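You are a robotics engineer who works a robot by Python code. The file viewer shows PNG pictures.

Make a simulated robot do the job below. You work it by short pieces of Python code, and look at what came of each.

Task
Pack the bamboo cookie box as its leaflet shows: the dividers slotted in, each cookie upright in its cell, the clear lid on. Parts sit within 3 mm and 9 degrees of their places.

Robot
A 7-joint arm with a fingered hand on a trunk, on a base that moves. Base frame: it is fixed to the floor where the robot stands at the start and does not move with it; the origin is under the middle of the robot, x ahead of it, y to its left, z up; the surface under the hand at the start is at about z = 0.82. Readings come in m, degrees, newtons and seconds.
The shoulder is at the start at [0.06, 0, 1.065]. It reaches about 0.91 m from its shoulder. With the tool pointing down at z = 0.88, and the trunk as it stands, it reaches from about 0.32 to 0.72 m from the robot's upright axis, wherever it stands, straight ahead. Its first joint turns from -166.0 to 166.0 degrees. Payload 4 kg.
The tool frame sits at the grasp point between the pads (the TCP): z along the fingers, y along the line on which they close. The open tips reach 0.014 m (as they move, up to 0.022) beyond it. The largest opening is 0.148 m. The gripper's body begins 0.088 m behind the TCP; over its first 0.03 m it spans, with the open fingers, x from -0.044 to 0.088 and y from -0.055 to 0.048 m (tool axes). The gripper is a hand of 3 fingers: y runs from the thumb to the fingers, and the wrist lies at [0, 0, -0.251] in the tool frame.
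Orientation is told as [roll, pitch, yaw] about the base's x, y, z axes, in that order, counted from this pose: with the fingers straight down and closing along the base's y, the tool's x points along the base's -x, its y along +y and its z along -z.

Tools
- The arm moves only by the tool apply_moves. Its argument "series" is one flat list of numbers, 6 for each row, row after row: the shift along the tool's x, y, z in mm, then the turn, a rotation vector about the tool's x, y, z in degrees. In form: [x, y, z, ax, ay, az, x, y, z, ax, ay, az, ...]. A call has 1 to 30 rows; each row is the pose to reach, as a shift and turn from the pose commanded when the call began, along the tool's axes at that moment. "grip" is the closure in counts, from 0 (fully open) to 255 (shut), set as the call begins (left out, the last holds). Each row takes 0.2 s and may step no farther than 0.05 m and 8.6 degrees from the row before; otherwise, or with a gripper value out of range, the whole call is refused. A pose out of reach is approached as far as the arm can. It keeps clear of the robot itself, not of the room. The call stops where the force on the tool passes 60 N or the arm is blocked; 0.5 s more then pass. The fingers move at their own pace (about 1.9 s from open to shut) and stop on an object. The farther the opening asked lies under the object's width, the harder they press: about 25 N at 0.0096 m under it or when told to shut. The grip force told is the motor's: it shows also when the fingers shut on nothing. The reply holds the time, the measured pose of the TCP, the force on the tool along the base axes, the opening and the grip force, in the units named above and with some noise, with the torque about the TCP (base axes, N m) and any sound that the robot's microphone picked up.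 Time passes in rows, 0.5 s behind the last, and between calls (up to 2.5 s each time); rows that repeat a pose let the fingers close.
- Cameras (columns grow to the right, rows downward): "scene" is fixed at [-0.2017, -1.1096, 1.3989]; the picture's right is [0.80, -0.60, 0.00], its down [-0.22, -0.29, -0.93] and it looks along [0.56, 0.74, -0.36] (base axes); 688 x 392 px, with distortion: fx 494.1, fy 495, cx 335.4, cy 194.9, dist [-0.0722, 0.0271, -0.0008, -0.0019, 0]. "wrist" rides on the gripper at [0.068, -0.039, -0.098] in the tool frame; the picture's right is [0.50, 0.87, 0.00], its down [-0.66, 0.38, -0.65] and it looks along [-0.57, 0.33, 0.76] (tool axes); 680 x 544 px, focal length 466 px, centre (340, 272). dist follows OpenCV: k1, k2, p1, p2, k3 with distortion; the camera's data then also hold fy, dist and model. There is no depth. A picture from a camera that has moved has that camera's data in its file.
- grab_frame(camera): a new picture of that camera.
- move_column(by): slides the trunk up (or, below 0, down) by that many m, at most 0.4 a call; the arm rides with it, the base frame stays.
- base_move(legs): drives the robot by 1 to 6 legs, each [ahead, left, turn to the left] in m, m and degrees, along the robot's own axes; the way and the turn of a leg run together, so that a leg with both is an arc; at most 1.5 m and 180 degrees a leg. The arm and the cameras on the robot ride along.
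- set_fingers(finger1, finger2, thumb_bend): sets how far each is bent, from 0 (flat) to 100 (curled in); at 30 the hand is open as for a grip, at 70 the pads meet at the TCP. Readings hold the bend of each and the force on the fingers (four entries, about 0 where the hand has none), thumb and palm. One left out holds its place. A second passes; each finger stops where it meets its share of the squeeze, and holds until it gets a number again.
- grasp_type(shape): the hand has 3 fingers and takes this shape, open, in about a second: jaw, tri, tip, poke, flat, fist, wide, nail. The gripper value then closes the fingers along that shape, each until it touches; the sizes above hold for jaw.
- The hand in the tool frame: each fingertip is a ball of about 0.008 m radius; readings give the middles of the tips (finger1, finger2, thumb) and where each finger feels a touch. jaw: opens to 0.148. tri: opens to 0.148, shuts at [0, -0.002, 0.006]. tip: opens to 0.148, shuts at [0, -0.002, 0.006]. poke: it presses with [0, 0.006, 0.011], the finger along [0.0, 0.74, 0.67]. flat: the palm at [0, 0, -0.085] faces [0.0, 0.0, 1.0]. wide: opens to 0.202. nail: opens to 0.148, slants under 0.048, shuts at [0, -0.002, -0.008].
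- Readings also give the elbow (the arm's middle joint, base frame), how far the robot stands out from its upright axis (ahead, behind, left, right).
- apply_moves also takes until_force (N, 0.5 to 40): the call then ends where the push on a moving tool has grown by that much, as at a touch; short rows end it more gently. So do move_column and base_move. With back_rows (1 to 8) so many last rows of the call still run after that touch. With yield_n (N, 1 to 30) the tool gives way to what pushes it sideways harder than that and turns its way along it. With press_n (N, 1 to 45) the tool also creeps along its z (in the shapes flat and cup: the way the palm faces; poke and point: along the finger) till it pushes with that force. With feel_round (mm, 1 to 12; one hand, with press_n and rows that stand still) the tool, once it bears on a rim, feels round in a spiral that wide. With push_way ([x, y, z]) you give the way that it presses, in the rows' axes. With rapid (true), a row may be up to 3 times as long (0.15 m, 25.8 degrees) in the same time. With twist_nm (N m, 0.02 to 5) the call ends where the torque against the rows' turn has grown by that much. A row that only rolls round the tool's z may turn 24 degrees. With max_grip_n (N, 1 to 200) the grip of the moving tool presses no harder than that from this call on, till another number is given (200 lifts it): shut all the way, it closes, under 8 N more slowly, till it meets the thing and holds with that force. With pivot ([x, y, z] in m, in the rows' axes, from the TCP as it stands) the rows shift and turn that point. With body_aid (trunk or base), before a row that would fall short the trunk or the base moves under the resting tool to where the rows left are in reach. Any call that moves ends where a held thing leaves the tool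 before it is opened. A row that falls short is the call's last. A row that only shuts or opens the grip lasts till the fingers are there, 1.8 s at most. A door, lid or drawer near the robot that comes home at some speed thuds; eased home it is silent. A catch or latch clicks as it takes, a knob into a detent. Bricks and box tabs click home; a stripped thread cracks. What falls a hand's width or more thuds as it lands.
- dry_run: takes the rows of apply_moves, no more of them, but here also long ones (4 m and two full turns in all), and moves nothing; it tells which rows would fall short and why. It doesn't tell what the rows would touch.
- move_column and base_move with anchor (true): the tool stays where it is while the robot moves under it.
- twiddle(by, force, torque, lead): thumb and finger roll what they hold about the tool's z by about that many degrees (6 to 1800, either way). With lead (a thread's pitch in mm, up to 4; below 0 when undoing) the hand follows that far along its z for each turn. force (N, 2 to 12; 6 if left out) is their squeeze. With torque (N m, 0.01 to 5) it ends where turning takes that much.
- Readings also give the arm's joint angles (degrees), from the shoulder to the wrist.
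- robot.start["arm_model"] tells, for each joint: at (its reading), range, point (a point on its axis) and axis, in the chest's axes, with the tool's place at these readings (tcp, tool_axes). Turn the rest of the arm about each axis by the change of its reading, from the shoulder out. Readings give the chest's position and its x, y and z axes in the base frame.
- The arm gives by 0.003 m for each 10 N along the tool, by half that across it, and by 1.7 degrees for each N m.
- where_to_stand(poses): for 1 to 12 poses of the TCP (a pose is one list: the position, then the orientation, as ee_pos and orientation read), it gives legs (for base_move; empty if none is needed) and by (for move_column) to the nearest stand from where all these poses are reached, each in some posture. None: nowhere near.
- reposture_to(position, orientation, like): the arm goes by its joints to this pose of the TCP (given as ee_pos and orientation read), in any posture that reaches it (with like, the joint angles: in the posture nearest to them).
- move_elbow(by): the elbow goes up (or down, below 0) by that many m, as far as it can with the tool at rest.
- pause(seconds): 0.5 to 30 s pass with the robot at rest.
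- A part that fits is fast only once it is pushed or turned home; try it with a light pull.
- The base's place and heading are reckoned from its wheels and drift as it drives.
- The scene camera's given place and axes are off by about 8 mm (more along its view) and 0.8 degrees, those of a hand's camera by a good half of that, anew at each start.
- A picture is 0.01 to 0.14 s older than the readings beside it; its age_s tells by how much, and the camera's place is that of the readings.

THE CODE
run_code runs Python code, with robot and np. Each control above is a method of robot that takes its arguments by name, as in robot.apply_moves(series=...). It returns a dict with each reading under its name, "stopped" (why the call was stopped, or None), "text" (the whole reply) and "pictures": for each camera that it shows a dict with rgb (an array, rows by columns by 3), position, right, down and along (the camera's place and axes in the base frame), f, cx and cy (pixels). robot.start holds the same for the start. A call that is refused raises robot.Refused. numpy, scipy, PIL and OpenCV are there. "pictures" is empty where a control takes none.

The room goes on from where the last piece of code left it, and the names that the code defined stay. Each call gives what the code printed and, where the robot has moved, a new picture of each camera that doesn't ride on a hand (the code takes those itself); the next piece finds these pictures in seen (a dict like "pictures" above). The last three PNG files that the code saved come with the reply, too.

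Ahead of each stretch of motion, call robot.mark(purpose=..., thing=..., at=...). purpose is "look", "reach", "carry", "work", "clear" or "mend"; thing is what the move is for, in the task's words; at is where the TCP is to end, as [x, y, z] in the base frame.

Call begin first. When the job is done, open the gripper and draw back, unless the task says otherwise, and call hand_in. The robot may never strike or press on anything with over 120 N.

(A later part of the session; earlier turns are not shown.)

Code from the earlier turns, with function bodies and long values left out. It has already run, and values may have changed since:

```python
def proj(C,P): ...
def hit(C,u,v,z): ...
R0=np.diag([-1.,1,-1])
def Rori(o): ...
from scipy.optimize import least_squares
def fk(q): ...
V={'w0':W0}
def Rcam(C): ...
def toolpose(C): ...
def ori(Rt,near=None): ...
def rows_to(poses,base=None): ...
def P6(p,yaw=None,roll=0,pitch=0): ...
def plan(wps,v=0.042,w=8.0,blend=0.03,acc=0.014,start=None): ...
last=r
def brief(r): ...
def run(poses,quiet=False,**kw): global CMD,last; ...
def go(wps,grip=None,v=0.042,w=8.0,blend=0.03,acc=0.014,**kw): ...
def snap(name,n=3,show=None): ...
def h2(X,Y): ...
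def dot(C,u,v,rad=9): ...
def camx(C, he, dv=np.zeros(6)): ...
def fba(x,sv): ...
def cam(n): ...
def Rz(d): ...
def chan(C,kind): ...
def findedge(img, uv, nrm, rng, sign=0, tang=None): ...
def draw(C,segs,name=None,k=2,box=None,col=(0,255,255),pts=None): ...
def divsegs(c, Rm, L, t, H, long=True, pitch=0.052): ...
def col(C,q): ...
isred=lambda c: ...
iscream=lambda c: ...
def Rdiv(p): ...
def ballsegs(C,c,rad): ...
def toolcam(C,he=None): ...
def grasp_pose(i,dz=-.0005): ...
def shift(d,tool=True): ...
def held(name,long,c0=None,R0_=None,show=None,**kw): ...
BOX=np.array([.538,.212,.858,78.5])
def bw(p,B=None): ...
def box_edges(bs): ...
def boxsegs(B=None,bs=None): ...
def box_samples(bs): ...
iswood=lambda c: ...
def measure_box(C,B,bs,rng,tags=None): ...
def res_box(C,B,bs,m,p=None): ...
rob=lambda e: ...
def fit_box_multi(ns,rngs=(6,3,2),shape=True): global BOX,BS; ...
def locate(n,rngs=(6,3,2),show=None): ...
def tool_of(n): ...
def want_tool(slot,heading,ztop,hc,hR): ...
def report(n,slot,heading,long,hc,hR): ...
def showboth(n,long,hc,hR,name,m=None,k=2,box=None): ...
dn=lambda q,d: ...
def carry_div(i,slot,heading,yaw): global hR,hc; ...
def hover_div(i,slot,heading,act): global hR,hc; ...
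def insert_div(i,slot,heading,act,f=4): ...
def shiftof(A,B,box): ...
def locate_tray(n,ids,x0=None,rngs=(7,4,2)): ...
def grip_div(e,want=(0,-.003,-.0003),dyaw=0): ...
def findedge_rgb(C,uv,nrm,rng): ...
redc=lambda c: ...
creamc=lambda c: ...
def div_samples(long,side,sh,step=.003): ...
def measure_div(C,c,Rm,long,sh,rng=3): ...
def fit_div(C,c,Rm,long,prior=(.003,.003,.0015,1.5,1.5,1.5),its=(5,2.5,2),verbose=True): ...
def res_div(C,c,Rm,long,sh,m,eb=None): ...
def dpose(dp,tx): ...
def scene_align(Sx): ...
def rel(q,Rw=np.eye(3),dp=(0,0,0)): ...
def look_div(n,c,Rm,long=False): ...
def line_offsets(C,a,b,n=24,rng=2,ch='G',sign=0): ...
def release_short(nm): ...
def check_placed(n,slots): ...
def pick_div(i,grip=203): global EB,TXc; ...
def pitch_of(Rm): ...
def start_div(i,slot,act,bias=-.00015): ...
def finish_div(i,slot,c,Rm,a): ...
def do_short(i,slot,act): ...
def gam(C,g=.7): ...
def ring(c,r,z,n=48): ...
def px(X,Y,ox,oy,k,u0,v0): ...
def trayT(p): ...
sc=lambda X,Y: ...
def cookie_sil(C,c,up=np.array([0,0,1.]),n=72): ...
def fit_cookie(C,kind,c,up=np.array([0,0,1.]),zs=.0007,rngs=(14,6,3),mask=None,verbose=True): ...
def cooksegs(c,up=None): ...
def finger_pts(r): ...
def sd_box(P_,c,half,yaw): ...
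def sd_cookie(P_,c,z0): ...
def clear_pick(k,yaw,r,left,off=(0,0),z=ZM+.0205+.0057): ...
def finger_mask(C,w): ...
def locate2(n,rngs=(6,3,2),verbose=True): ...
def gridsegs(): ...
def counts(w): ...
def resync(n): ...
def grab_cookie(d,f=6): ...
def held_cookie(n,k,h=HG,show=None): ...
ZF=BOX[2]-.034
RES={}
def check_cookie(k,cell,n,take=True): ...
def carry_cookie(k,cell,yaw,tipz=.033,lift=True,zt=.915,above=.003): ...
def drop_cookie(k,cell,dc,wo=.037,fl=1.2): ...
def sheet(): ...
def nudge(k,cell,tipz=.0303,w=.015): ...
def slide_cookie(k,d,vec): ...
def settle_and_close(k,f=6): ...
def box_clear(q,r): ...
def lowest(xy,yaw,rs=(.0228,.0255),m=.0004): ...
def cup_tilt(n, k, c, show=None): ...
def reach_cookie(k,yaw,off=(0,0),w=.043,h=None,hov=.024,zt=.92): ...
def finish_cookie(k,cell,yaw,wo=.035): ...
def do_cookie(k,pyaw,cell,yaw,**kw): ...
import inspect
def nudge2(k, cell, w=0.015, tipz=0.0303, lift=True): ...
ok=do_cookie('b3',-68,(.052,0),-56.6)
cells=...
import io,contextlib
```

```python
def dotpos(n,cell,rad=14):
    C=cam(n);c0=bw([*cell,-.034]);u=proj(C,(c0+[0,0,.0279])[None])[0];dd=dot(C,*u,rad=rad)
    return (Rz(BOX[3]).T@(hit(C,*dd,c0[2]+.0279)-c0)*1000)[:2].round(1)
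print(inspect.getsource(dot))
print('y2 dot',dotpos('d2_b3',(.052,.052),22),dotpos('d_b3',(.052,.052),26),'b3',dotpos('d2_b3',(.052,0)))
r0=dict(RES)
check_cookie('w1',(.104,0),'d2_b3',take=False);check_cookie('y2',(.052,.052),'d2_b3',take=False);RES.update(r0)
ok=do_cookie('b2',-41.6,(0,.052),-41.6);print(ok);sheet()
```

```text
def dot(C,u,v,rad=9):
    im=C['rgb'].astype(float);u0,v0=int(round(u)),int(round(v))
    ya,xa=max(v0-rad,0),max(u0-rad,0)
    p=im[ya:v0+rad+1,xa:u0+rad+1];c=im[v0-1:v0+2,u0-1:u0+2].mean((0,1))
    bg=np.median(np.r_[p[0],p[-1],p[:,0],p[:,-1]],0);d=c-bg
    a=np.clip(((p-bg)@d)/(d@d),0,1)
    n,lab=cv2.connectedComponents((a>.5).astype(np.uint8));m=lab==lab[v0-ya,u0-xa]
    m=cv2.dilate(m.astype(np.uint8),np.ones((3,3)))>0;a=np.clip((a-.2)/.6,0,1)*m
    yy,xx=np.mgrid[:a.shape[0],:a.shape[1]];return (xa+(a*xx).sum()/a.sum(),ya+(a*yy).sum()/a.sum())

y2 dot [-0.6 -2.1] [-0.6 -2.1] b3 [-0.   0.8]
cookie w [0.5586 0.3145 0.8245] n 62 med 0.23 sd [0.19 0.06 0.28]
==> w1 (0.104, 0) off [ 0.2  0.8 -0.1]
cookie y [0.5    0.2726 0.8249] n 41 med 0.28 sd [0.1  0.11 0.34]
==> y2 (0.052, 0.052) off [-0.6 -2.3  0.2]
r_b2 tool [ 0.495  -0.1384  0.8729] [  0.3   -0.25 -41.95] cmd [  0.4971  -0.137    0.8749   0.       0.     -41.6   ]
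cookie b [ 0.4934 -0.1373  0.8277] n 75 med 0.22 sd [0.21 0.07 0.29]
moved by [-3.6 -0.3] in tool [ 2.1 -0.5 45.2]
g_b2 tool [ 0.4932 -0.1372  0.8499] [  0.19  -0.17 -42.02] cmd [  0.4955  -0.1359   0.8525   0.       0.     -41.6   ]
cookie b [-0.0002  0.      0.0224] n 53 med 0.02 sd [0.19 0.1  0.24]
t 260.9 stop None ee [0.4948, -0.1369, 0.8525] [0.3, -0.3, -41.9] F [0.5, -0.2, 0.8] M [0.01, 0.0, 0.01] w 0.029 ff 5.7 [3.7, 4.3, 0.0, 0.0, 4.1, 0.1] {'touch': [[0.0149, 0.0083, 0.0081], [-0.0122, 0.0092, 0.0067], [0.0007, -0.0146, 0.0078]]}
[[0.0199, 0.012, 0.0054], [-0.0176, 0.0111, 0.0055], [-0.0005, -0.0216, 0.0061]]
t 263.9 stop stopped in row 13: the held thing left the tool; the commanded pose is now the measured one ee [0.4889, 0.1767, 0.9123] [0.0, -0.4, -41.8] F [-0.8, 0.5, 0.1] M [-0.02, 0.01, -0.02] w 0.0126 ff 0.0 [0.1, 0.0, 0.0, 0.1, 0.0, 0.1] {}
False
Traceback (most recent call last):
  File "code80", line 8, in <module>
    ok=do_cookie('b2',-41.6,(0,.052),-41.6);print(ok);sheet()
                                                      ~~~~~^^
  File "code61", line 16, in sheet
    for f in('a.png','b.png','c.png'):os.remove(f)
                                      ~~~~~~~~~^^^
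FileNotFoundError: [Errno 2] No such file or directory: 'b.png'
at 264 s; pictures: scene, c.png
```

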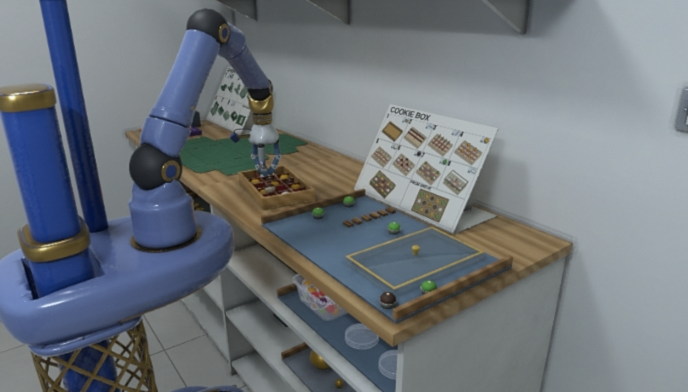

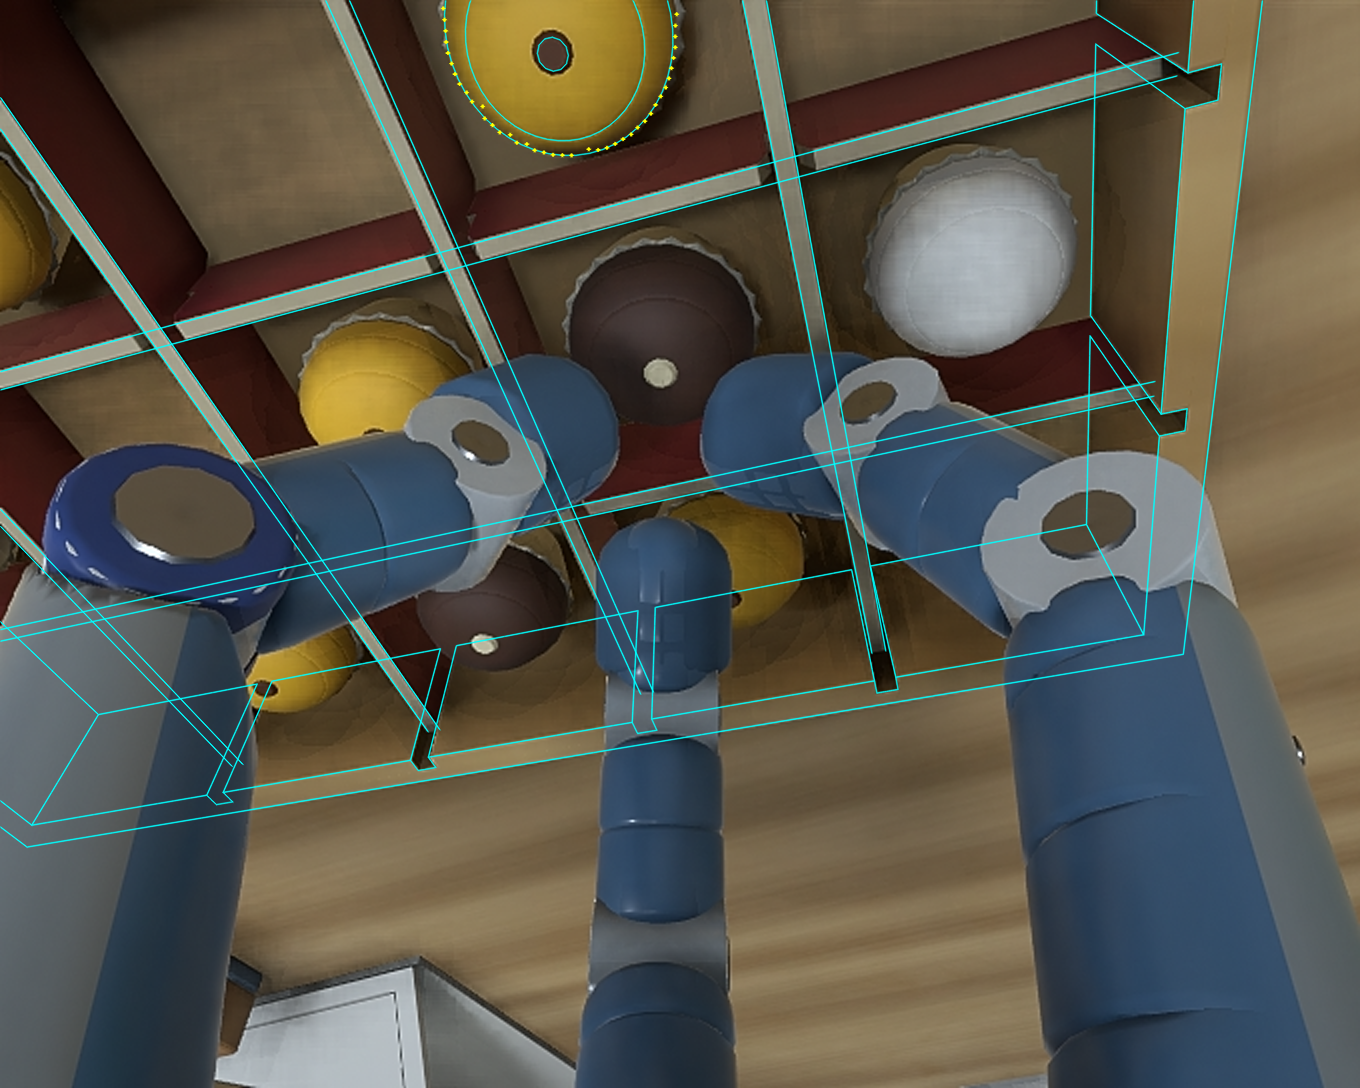

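```python
snap('lost',2);locate2('lost')
import os
for f in ('a.png','b.png','c.png','s.png'):
    if os.path.exists(f):os.remove(f)
draw(cam('lost'),[],'a.png',2)
from PIL import Image
im=robot.grab_frame(camera='scene')['pictures']['scene']['rgb']
Image.fromarray(im[130:270,200:380]).resize((1260,980),Image.LANCZOS).save('b.png')
print(last['text'])
```

```text
lost tool [0.49   0.1754 0.9123] [ -0.18  -0.37 -42.06] cmd [  0.4889   0.1767   0.9123   0.       0.     -41.6   ]
locate lost 153 223 [ 0.02 -0.01  0.03] [-0.21  0.05  0.61]
time: 263.9
ee_pos: [0.4889, 0.1767, 0.9123]
orientation: [0.0, -0.4, -41.8]
force: [-0.8, 0.5, 0.1]
moment: [-0.02, 0.01, -0.02]
gripper_width: 0.0126
finger_force: 0.0
shape: jaw
bend: [66.0, 68.0, 66.0]
finger forces: [0.1, 0.0, 0.0, 0.1, 0.0, 0.1]
fingertips: [[0.0138, 0.0081, 0.0061], [-0.0117, 0.0064, 0.0065], [-0.0002, -0.0151, 0.0061]]
joint angles: [-18.2, 29.0, 16.1, 101.9, -10.5, 50.4, -8.9]
elbow: [0.2699, 0.0113, 1.3434]
joints allow a turn about the tool's z of: [240.0, -200.0]
trunk travel left (down, up): [-0.5, 0.09]
robot x, y, heading: [0.0276, -0.0594, 0.1]
stands out: [0.515, 0.317, 0.313, 0.305]
chest position: [0.0314, -0.0585, 1.0653]
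chest axes: [[1.0, -0.0003, -0.0002], [0.0003, 1.0, -0.0009], [0.0002, 0.0009, 1.0]]
stopped in row 13: the held thing left the tool; the commanded pose is now the measured one
at 264 s; pictures: a.png, b.png
```

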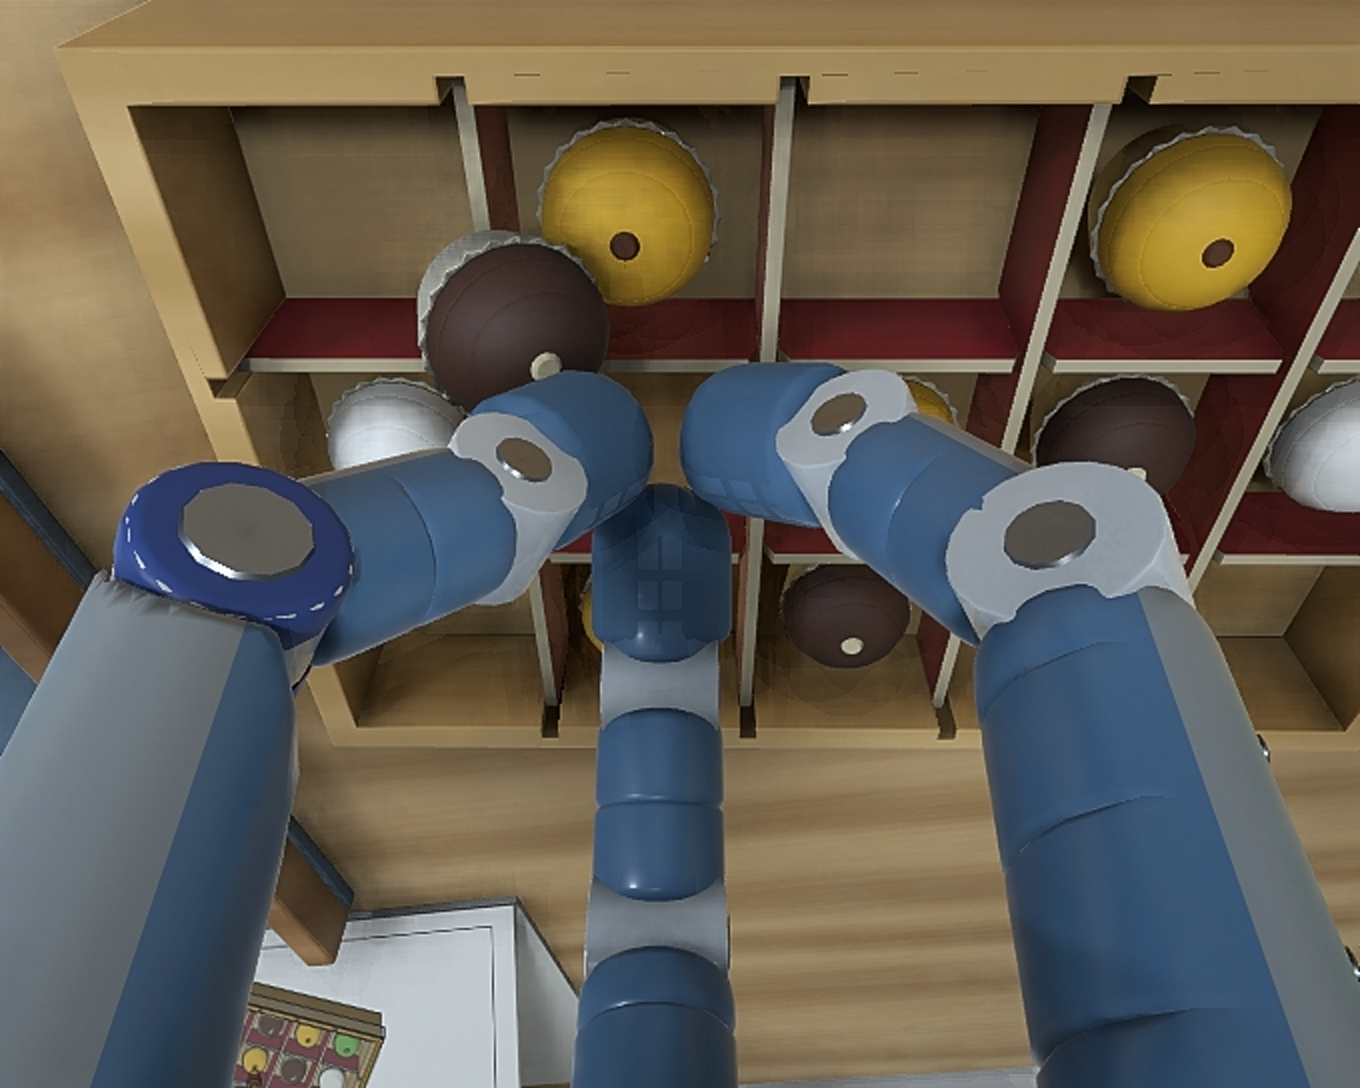

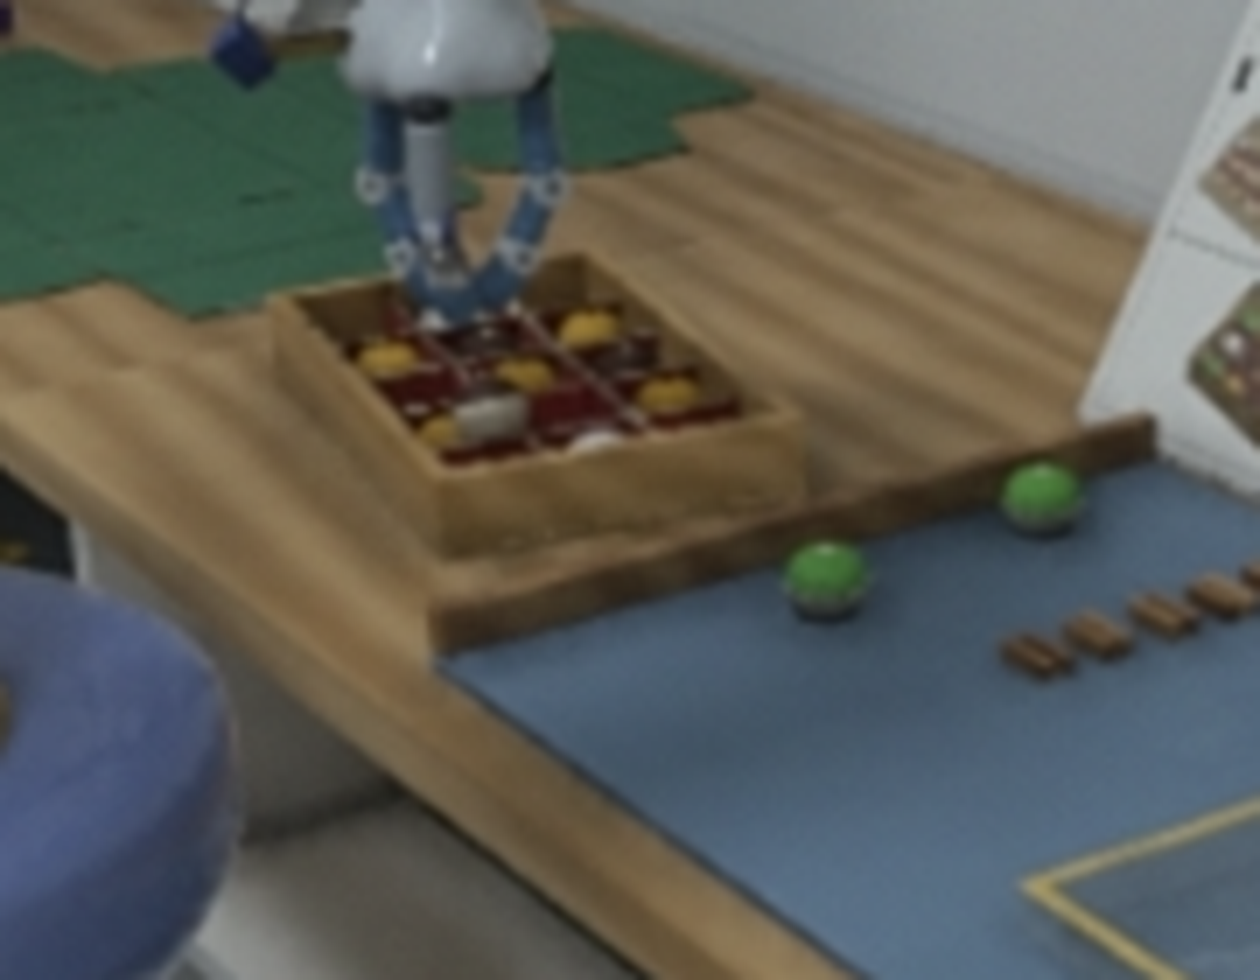

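```python
snap('lost',6);locate2('lost');C=cam('lost')
for k,cell in (('y5',(-.052,.052)),('y2',(.052,.052)),('b1',(0,-.052))): print(k,dotpos('lost',cell,14))
draw(C,gridsegs(),'a.png',8,(190,95,330,225))
```

```text
lost tool [0.49   0.1754 0.9123] [ -0.18  -0.37 -42.06] cmd [  0.4889   0.1767   0.9123   0.       0.     -41.6   ]
locate lost 154 219 [ 0.02 -0.01  0.03] [-0.2   0.06  0.61]
y5 [-1.2 -0.8]
y2 [-0.8 -2.1]
b1 [-1.3  0.7]
at 264 s; pictures: a.png
```

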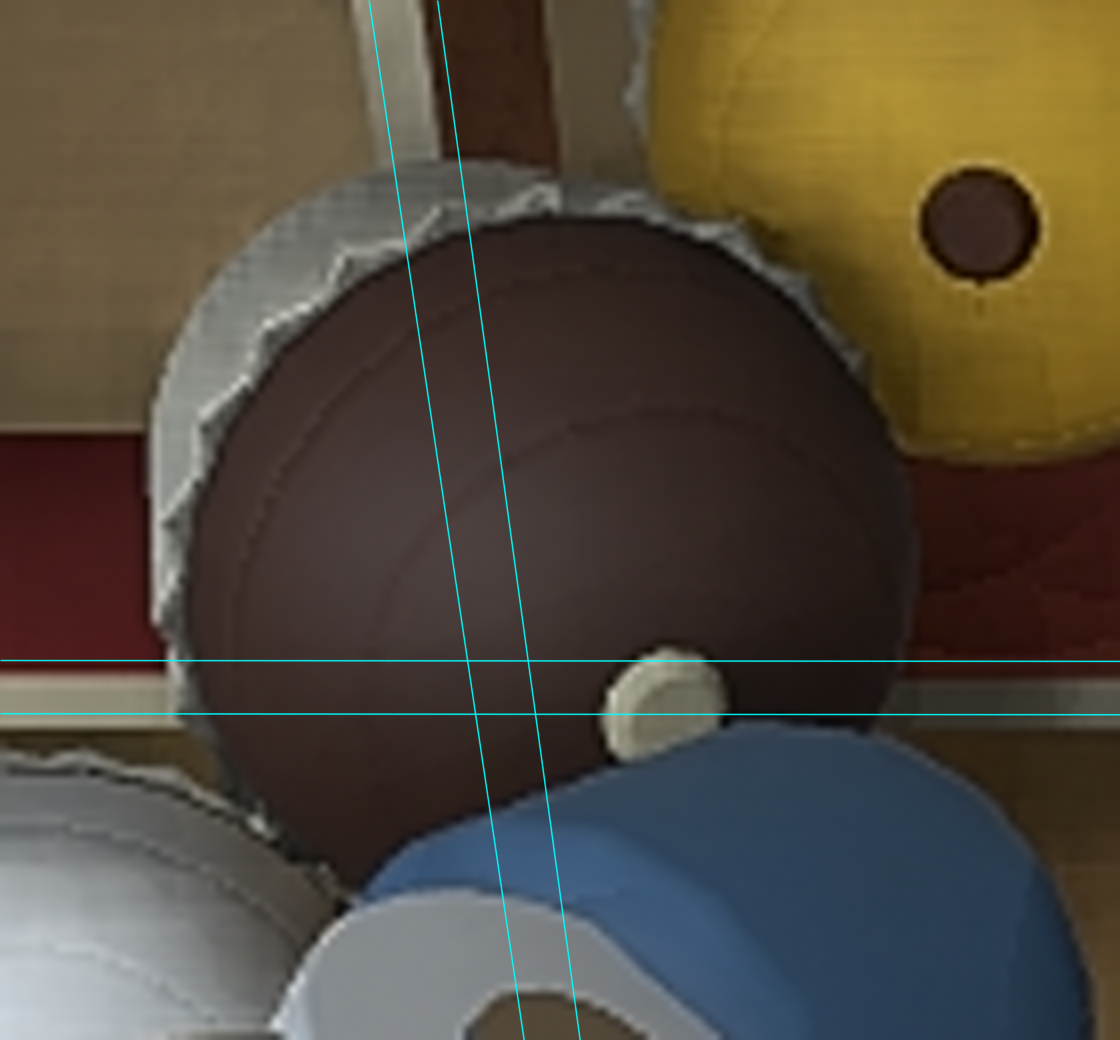

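```python
from scipy.spatial.transform import Rotation as Rot
z2=lambda L:np.array([[190+(x+.5)/8-.5,95+(y+.5)/8-.5] for x,y in L])
rings=[((.016,.0139),z2([(185,600),(200,490),(240,405),(300,325),(400,255),(500,222),(600,215),(700,235),(790,290)])),
((.0155,.0193),z2([(237,600),(255,500),(300,420),(380,345),(470,295),(600,268),(700,280),(800,345),(915,560),(895,690)])),
((.0118,.0245),z2([(372,640),(400,560),(480,475),(560,430),(670,408),(760,420),(830,470)])),
((.0134,0),z2([(150,440),(175,340),(240,245),(330,183),(440,160),(530,170)]))]
dotp=z2([(668,712)])[0]
tt=np.linspace(0,2*np.pi,360,endpoint=False)
def rr(x,r,h): return x[:3]+Rot.from_rotvec([x[3],x[4],0]).apply(np.c_[r*np.cos(tt),r*np.sin(tt),np.full(len(tt),h)])
def res(x):
    o=[]
    for (r,h),pts in rings:
        uv=proj(C,rr(x,r,h))
        for p in pts:
            i=np.argmin(np.linalg.norm(uv-p,axis=1));t=uv[(i+1)%360]-uv[i-1];t/=np.linalg.norm(t);o.append((p-uv[i])@[t[1],-t[0]])
    o+=list((proj(C,rr(x,0,.0279))[0]-dotp)*1.5)
    return np.array(o)
s=least_squares(res,np.r_[bw([-.078,.036,-.010]),-.3,0],x_scale=[.001]*3+[.05]*2);X=s.x
ax=Rot.from_rotvec([X[3],X[4],0]).apply([0,0,1]);print(X,np.sqrt(np.mean(res(X)**2)),np.sqrt(np.diag(np.linalg.inv(s.jac.T@s.jac)))*.4)
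cb=Rz(BOX[3]).T@(X[:3]-BOX[:3]);ab=Rz(BOX[3]).T@ax;print('base in box',(cb*1000).round(1),'axis',ab.round(3),'tilt',np.degrees(np.arccos(ab[2])))
segs=[]
for (r,h),_ in rings: p=rr(X,r,h)[::10];segs+=list(zip(p,np.roll(p,1,0)))
draw(C,segs,'a.png',8,(190,95,330,225))
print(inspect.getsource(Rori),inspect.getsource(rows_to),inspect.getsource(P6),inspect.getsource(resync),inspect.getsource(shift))
```

```text
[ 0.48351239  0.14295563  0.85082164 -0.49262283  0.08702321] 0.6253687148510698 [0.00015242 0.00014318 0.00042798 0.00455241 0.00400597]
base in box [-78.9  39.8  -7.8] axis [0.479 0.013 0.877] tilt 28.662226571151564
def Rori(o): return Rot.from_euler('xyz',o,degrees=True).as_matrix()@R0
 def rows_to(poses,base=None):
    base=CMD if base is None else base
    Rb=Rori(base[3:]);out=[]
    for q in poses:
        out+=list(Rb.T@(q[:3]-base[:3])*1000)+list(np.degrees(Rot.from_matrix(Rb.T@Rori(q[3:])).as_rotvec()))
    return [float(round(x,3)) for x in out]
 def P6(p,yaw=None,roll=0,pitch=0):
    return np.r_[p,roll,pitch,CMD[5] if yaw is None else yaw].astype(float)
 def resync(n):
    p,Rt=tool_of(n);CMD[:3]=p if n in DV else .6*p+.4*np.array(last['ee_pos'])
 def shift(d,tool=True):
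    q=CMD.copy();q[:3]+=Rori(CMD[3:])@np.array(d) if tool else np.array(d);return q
at 264 s; pictures: a.png
```

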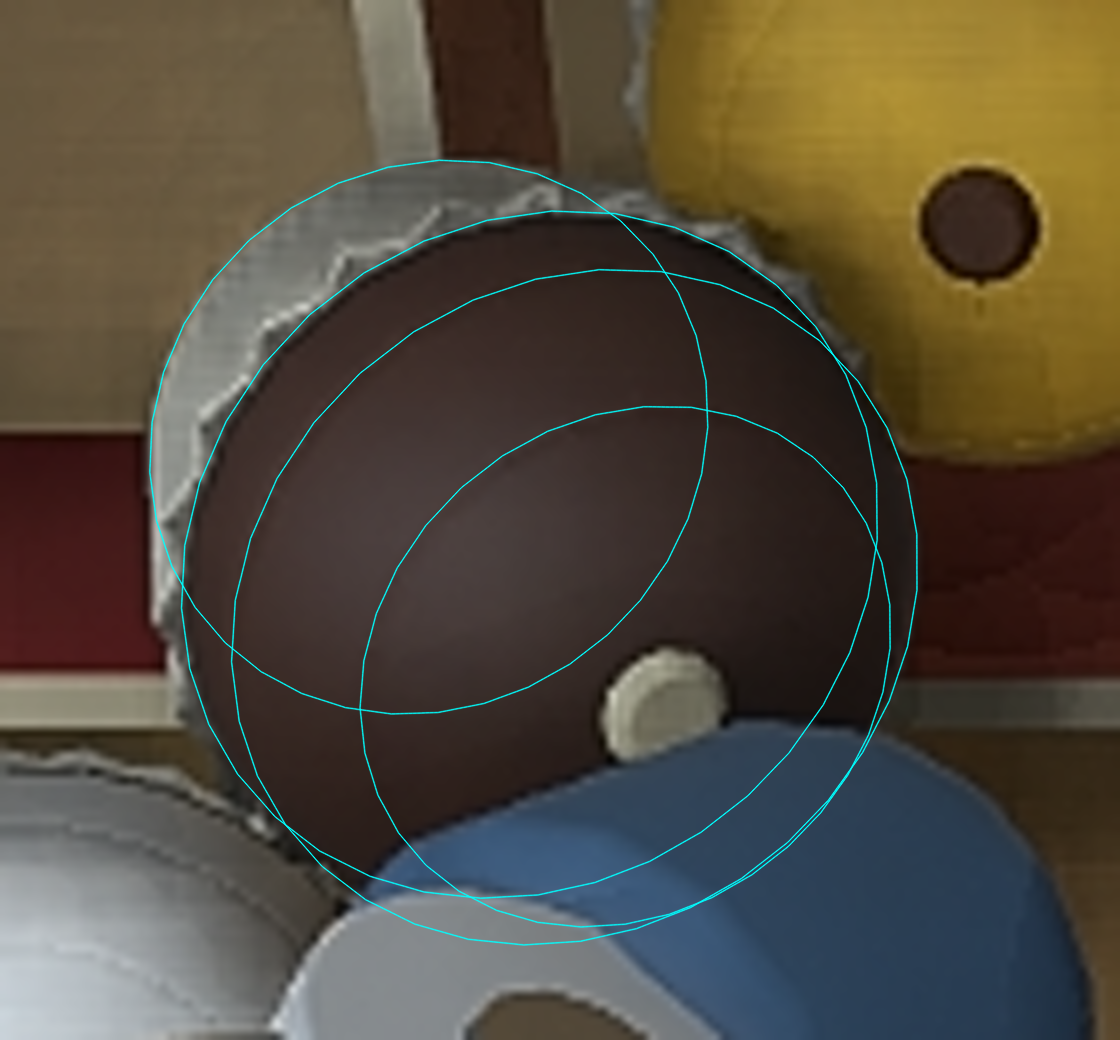

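```python
B2=X[:3].copy();B2+= (B2-C['position'])/np.linalg.norm(B2-C['position'])*.0007
Rtilt=Rot.from_rotvec([X[3],X[4],0]).as_matrix()
def tilted(yaw,h,back=0,base=None,Rtl=None):
    base=B2 if base is None else base;Rtl=Rtilt if Rtl is None else Rtl
    Rm=Rtl@Rori([0,0,yaw]);e=Rot.from_matrix(Rm@R0.T).as_euler('xyz',degrees=True);e[2]+=360*np.round((yaw-e[2])/360)
    return np.r_[base+Rtl[:,2]*(h+.0057+back),e]
placed={'y2':(.052,.052),'y4':(0,0),'y5':(-.052,.052),'y1':(.052,-.052),'y3':(-.052,-.052),'w1':(.104,0),'w2':(-.104,0),'b1':(0,-.052),'b3':(.052,0)}
def cook_clear(q,r):
    P_,R_=finger_pts(r);P_=q[:3]+P_@Rori(q[3:]).T
    return min((sd_cookie(P_,bw([cell[0]+RES[k][0]/1000,cell[1]+RES[k][1]/1000,0])[:2],ZF)-R_+.0005).min() for k,cell in placed.items())
for yaw in range(-160,20,10):
    print(yaw,[(round(box_clear(tilted(yaw,h),r)*1000,1),round(cook_clear(tilted(yaw,h),r)*1000,1)) for h in (.015,.017) for r in (.0228,.0275)])
```

```text
-160 [(np.float64(5.1), np.float64(-6.3)), (np.float64(2.4), np.float64(-5.3)), (np.float64(6.1), np.float64(-5.1)), (np.float64(3.7), np.float64(-4.0))]
-150 [(np.float64(2.3), np.float64(-3.4)), (np.float64(-0.5), np.float64(-5.5)), (np.float64(2.9), np.float64(-2.2)), (np.float64(0.1), np.float64(-3.8))]
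-140 [(np.float64(-0.6), np.float64(-2.2)), (np.float64(-3.2), np.float64(-2.7)), (np.float64(0.6), np.float64(-0.7)), (np.float64(-1.7), np.float64(-1.4))]
-130 [(np.float64(-0.5), np.float64(0.6)), (np.float64(-3.1), np.float64(-0.1)), (np.float64(0.9), np.float64(2.0)), (np.float64(-1.6), np.float64(1.5))]
-120 [(np.float64(-0.2), np.float64(3.0)), (np.float64(-2.4), np.float64(3.4)), (np.float64(1.5), np.float64(4.5)), (np.float64(-0.9), np.float64(4.7))]
-110 [(np.float64(-1.8), np.float64(6.1)), (np.float64(-3.2), np.float64(7.3)), (np.float64(-0.1), np.float64(7.3)), (np.float64(-1.5), np.float64(8.3))]
-100 [(np.float64(-2.8), np.float64(3.2)), (np.float64(-4.9), np.float64(4.2)), (np.float64(-1.0), np.float64(4.3)), (np.float64(-3.1), np.float64(5.2))]
-90 [(np.float64(-1.8), np.float64(-0.1)), (np.float64(-4.1), np.float64(0.2)), (np.float64(-0.3), np.float64(0.9)), (np.float64(-2.8), np.float64(1.4))]
-80 [(np.float64(0.9), np.float64(-3.4)), (np.float64(-1.1), np.float64(-3.4)), (np.float64(2.2), np.float64(-2.0)), (np.float64(-0.1), np.float64(-2.2))]
-70 [(np.float64(0.5), np.float64(-4.8)), (np.float64(-1.5), np.float64(-7.0)), (np.float64(2.0), np.float64(-3.1)), (np.float64(-0.4), np.float64(-5.2))]
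-60 [(np.float64(1.0), np.float64(-6.2)), (np.float64(-1.1), np.float64(-7.1)), (np.float64(2.4), np.float64(-4.4)), (np.float64(0.1), np.float64(-5.9))]
-50 [(np.float64(2.5), np.float64(-4.9)), (np.float64(0.0), np.float64(-5.8)), (np.float64(3.7), np.float64(-4.1)), (np.float64(1.6), np.float64(-5.4))]
-40 [(np.float64(5.1), np.float64(-6.3)), (np.float64(2.4), np.float64(-5.3)), (np.float64(6.1), np.float64(-5.1)), (np.float64(3.7), np.float64(-4.0))]
-30 [(np.float64(2.3), np.float64(-3.4)), (np.float64(-0.5), np.float64(-5.5)), (np.float64(2.9), np.float64(-2.2)), (np.float64(0.1), np.float64(-3.8))]
-20 [(np.float64(-0.6), np.float64(-2.2)), (np.float64(-3.2), np.float64(-2.7)), (np.float64(0.6), np.float64(-0.7)), (np.float64(-1.7), np.float64(-1.4))]
-10 [(np.float64(-0.5), np.float64(0.6)), (np.float64(-3.1), np.float64(-0.1)), (np.float64(0.9), np.float64(2.0)), (np.float64(-1.6), np.float64(1.5))]
0 [(np.float64(-0.2), np.float64(3.0)), (np.float64(-2.4), np.float64(3.4)), (np.float64(1.5), np.float64(4.5)), (np.float64(-0.9), np.float64(4.7))]
10 [(np.float64(-1.8), np.float64(6.1)), (np.float64(-3.2), np.float64(7.3)), (np.float64(-0.1), np.float64(7.3)), (np.float64(-1.5), np.float64(8.3))]
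at 264 s; pictures: none, as the robot has not moved
```

```python
def parts(q,r):
    P_,R_=finger_pts(r);R_=R_-.0005;P_=(q[:3]+P_@Rori(q[3:]).T-BOX[:3])@Rz(BOX[3])
    d={'nearwall':sd_box(P_,np.array([0,.0805,-.02]),np.array([.1365,.004,.02]),0),'endwall':sd_box(P_,np.array([-.1325,0,-.02]),np.array([.004,.0845,.02]),0),'long':sd_box(P_,np.array([0,.026,-.022]),np.array([.13,.0015,.012]),0),'short':sd_box(P_,np.array([-.078,0,-.022]),np.array([.0015,.08,.012]),0)}
    return {k:(round((v-R_).min()*1000,1),int((v-R_).argmin())) for k,v in d.items()}
for yaw in (-8,-4,0,4):
    for r in (.0228,.0268): print(yaw,r,parts(tilted(yaw,.016),r),round(cook_clear(tilted(yaw,.016),r)*1000,1))
G=tilted(-2,.016);H=tilted(-2,.016,.03);print(G,H)
print(robot.dry_run(series=rows_to([H,G]))['text'])
```

```text
-8 0.0228 {'nearwall': (np.float64(0.2), 3), 'endwall': (np.float64(32.5), 24), 'long': (np.float64(2.4), 12), 'short': (np.float64(9.3), 0)} 1.8
-8 0.0268 {'nearwall': (np.float64(-1.7), 2), 'endwall': (np.float64(30.2), 24), 'long': (np.float64(3.2), 12), 'short': (np.float64(10.1), 0)} 1.3
-4 0.0228 {'nearwall': (np.float64(0.6), 3), 'endwall': (np.float64(32.6), 24), 'long': (np.float64(1.4), 12), 'short': (np.float64(8.7), 0)} 2.7
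-4 0.0268 {'nearwall': (np.float64(-1.7), 2), 'endwall': (np.float64(30.3), 24), 'long': (np.float64(1.9), 12), 'short': (np.float64(9.3), 0)} 2.5
0 0.0228 {'nearwall': (np.float64(1.2), 2), 'endwall': (np.float64(32.8), 24), 'long': (np.float64(0.6), 12), 'short': (np.float64(8.3), 0)} 3.7
0 0.0268 {'nearwall': (np.float64(-1.3), 2), 'endwall': (np.float64(30.5), 24), 'long': (np.float64(0.6), 12), 'short': (np.float64(8.6), 0)} 3.9
4 0.0228 {'nearwall': (np.float64(1.5), 2), 'endwall': (np.float64(33.0), 24), 'long': (np.float64(-0.1), 12), 'short': (np.float64(7.9), 0)} 4.9
4 0.0268 {'nearwall': (np.float64(-0.6), 2), 'endwall': (np.float64(30.8), 24), 'long': (np.float64(-0.6), 12), 'short': (np.float64(8.1), 0)} 5.3
[  0.48559254   0.15300533   0.86924825 -28.42595798   3.83616996  -2.97196474] [  0.4880957    0.16717529   0.89557213 -28.42595798   3.83616996  -2.97196474]
every row is in reach
fingertips at the last pose, as now bent (base frame): [[0.475, 0.155, 0.863], [0.493, 0.152, 0.863], [0.485, 0.141, 0.87]]
at 264 s; pictures: scene
```

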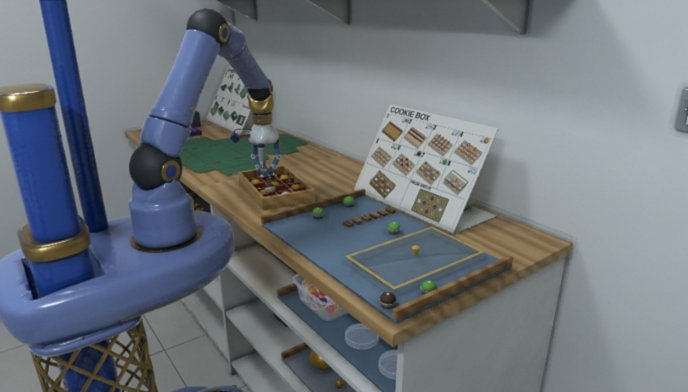

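```python
resync('lost')
G=tilted(0,.0163);robot.mark(purpose='mend',thing='brown cookie',at=[float(x) for x in G[:3]])
go([tilted(0,.0163,.036),tilted(0,.0163,.020)],grip=counts(.038),blend=.012,w=7)
snap('rb',3);locate2('rb');C=cam('rb')
segs=[]
Xb=np.r_[B2,X[3:]]
for (r,h),_ in rings: p=rr(Xb,r,h)[::10];segs+=list(zip(p,np.roll(p,1,0)))
p=rr(Xb,.002,.0279)[::30];segs+=list(zip(p,np.roll(p,1,0)))
draw(C,segs+boxsegs()+gridsegs(),'a.png',2);draw(C,segs,'b.png',6,(240,120,420,300))
```

```text
t 266.9 stop None ee [0.4859, 0.1639, 0.8878] [-28.4, 4.7, -1.4] F [0.1, -0.3, 0.1] M [0.0, -0.01, -0.01] w 0.038 ff 0.1 [0.0, 0.0, 0.0, 0.1, 0.0, 0.1] {}
rb tool [0.4859 0.1644 0.8859] [-28.51   4.59  -1.56] cmd [  0.4873   0.1626   0.8871 -28.2933   4.7863  -1.207 ]
locate rb 89 227 [-0.01 -0.01  0.07] [ 0.14 -1.8   1.82]
at 267 s; pictures: scene, a.png, b.png
```

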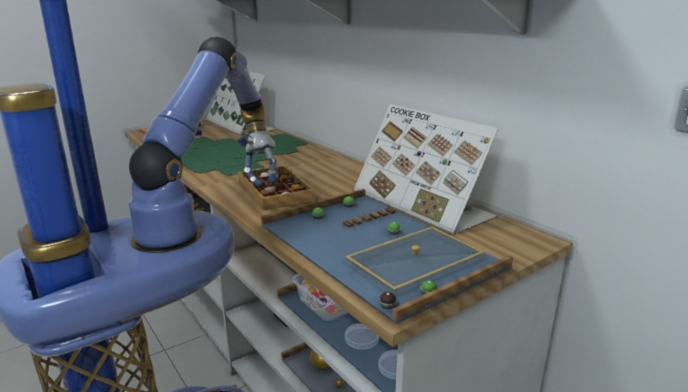

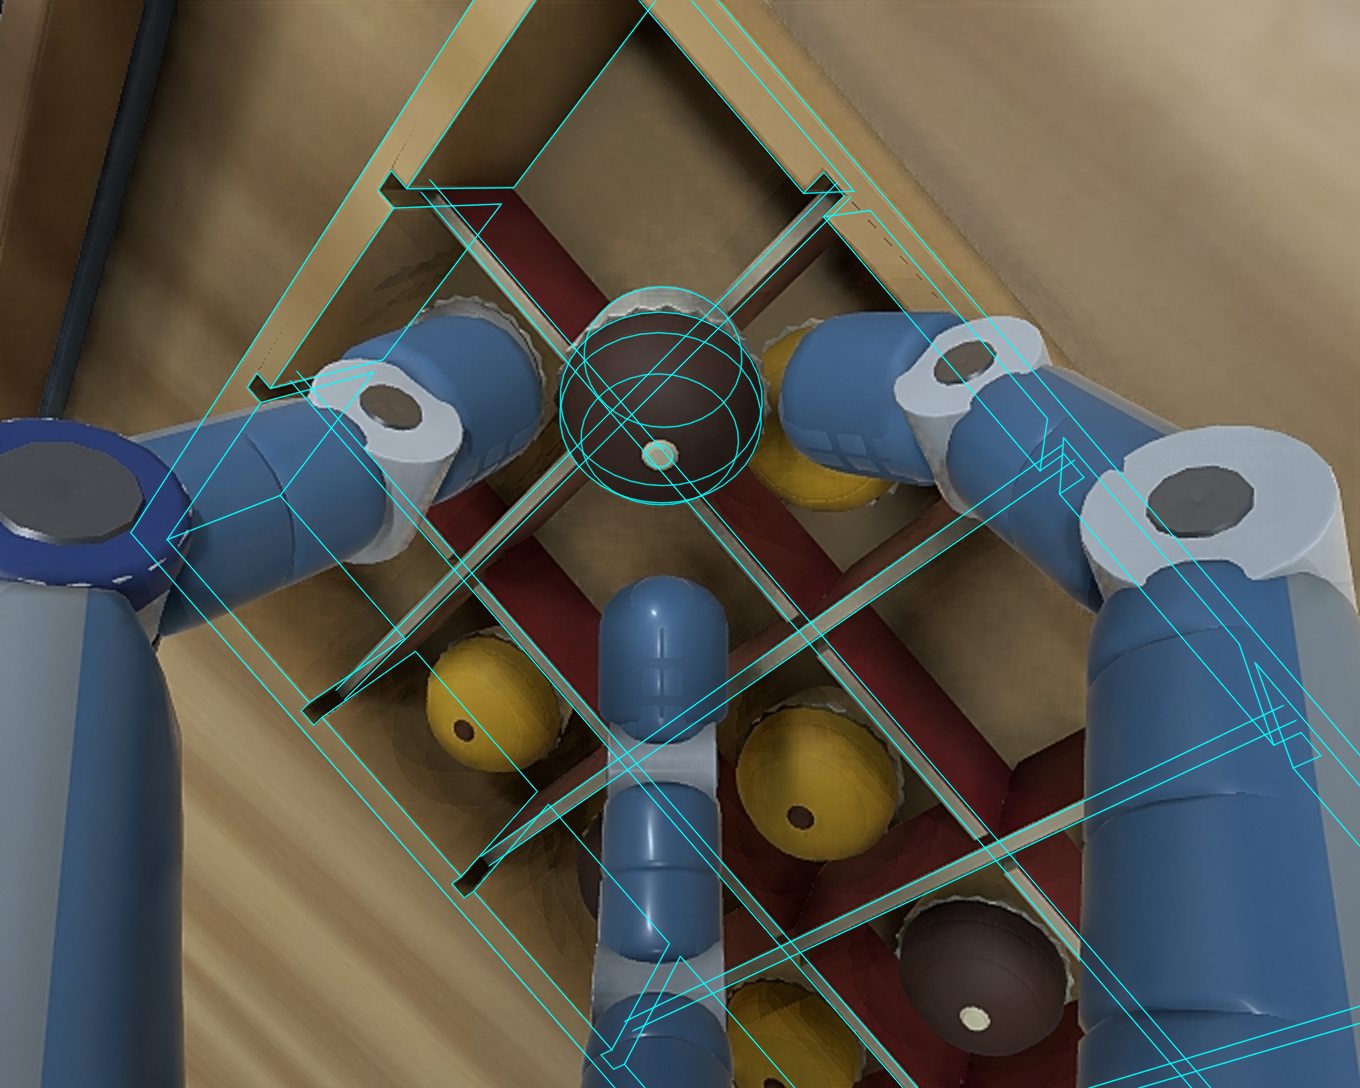

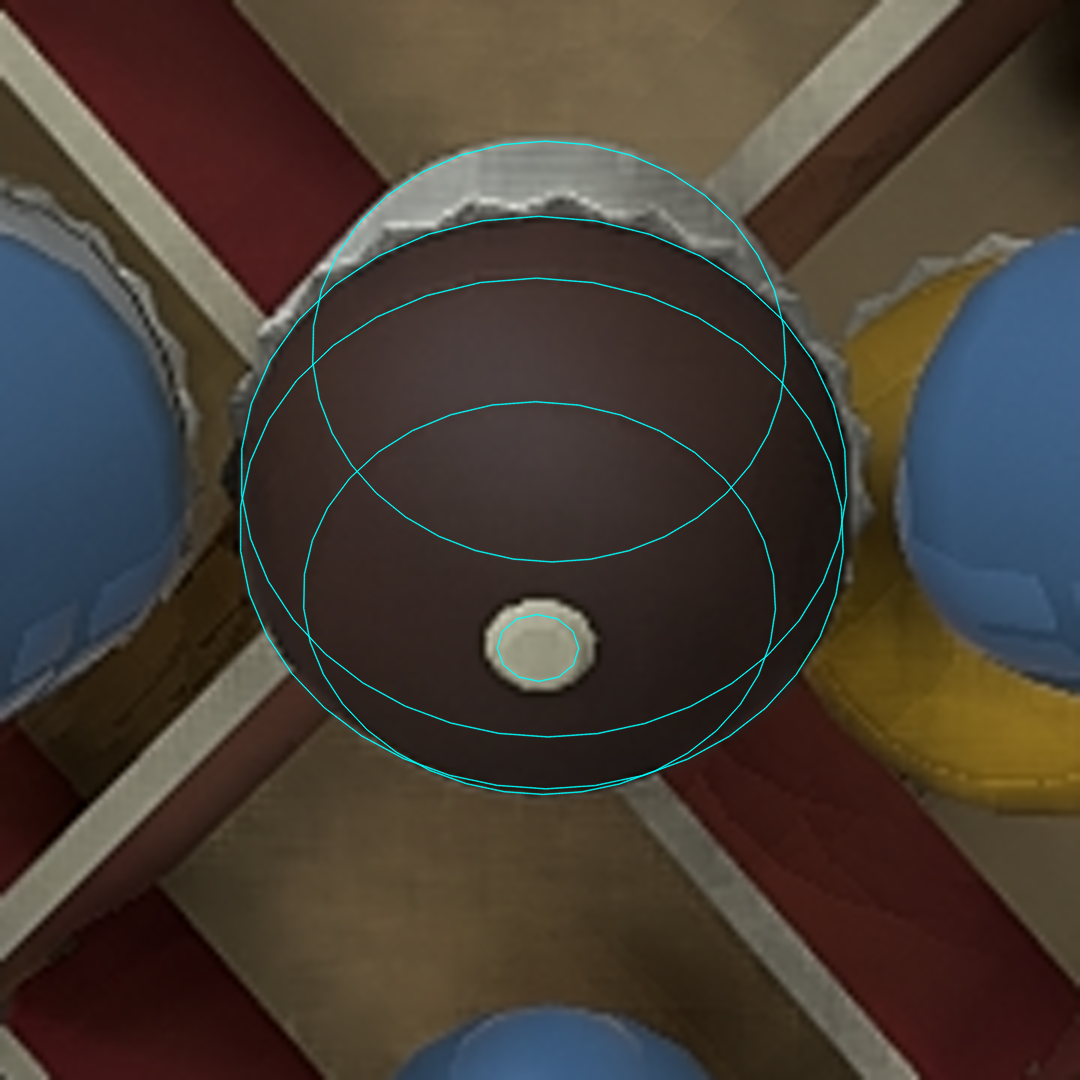

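```python
resync('rb')
run([tilted(0,.0163,b) for b in (.018,.013,.008,.004,.0015,0)],until_force=3)
snap('gb',3);locate2('gb');p,Rt=tool_of('gb');print('err',(Rt.T@(G[:3]-p)*1000).round(1))
c,med=held_cookie('gb','b2',h=.0163,show='a.png');print(cup_tilt('gb','b2',c)*1000)
draw(cam('gb'),segs+boxsegs()+gridsegs(),'b.png',2)
```

```text
t 268.4 stop None ee [0.4864, 0.1534, 0.869] [-28.4, 4.7, -1.4] F [0.2, -0.2, 0.6] M [-0.02, -0.01, -0.03] w 0.038 ff 0.0 [0.1, 0.0, 0.0, 0.1, 0.0, 0.0] {}
gb tool [0.4878 0.1525 0.8701] [-28.61   4.71  -1.57] cmd [  0.4856   0.1531   0.8695 -28.2933   4.7863  -1.207 ]
locate gb 83 188 [ 0.09 -0.17  0.06] [-1.19  0.28 -0.33]
err [1.  0.4 0.1]
cookie b [0.0013 0.0004 0.0216] n 45 med 0.26 sd [0.19 0.11 0.24]
[-0.33100657 -0.04675206]
at 268 s; pictures: scene, a.png, b.png
```

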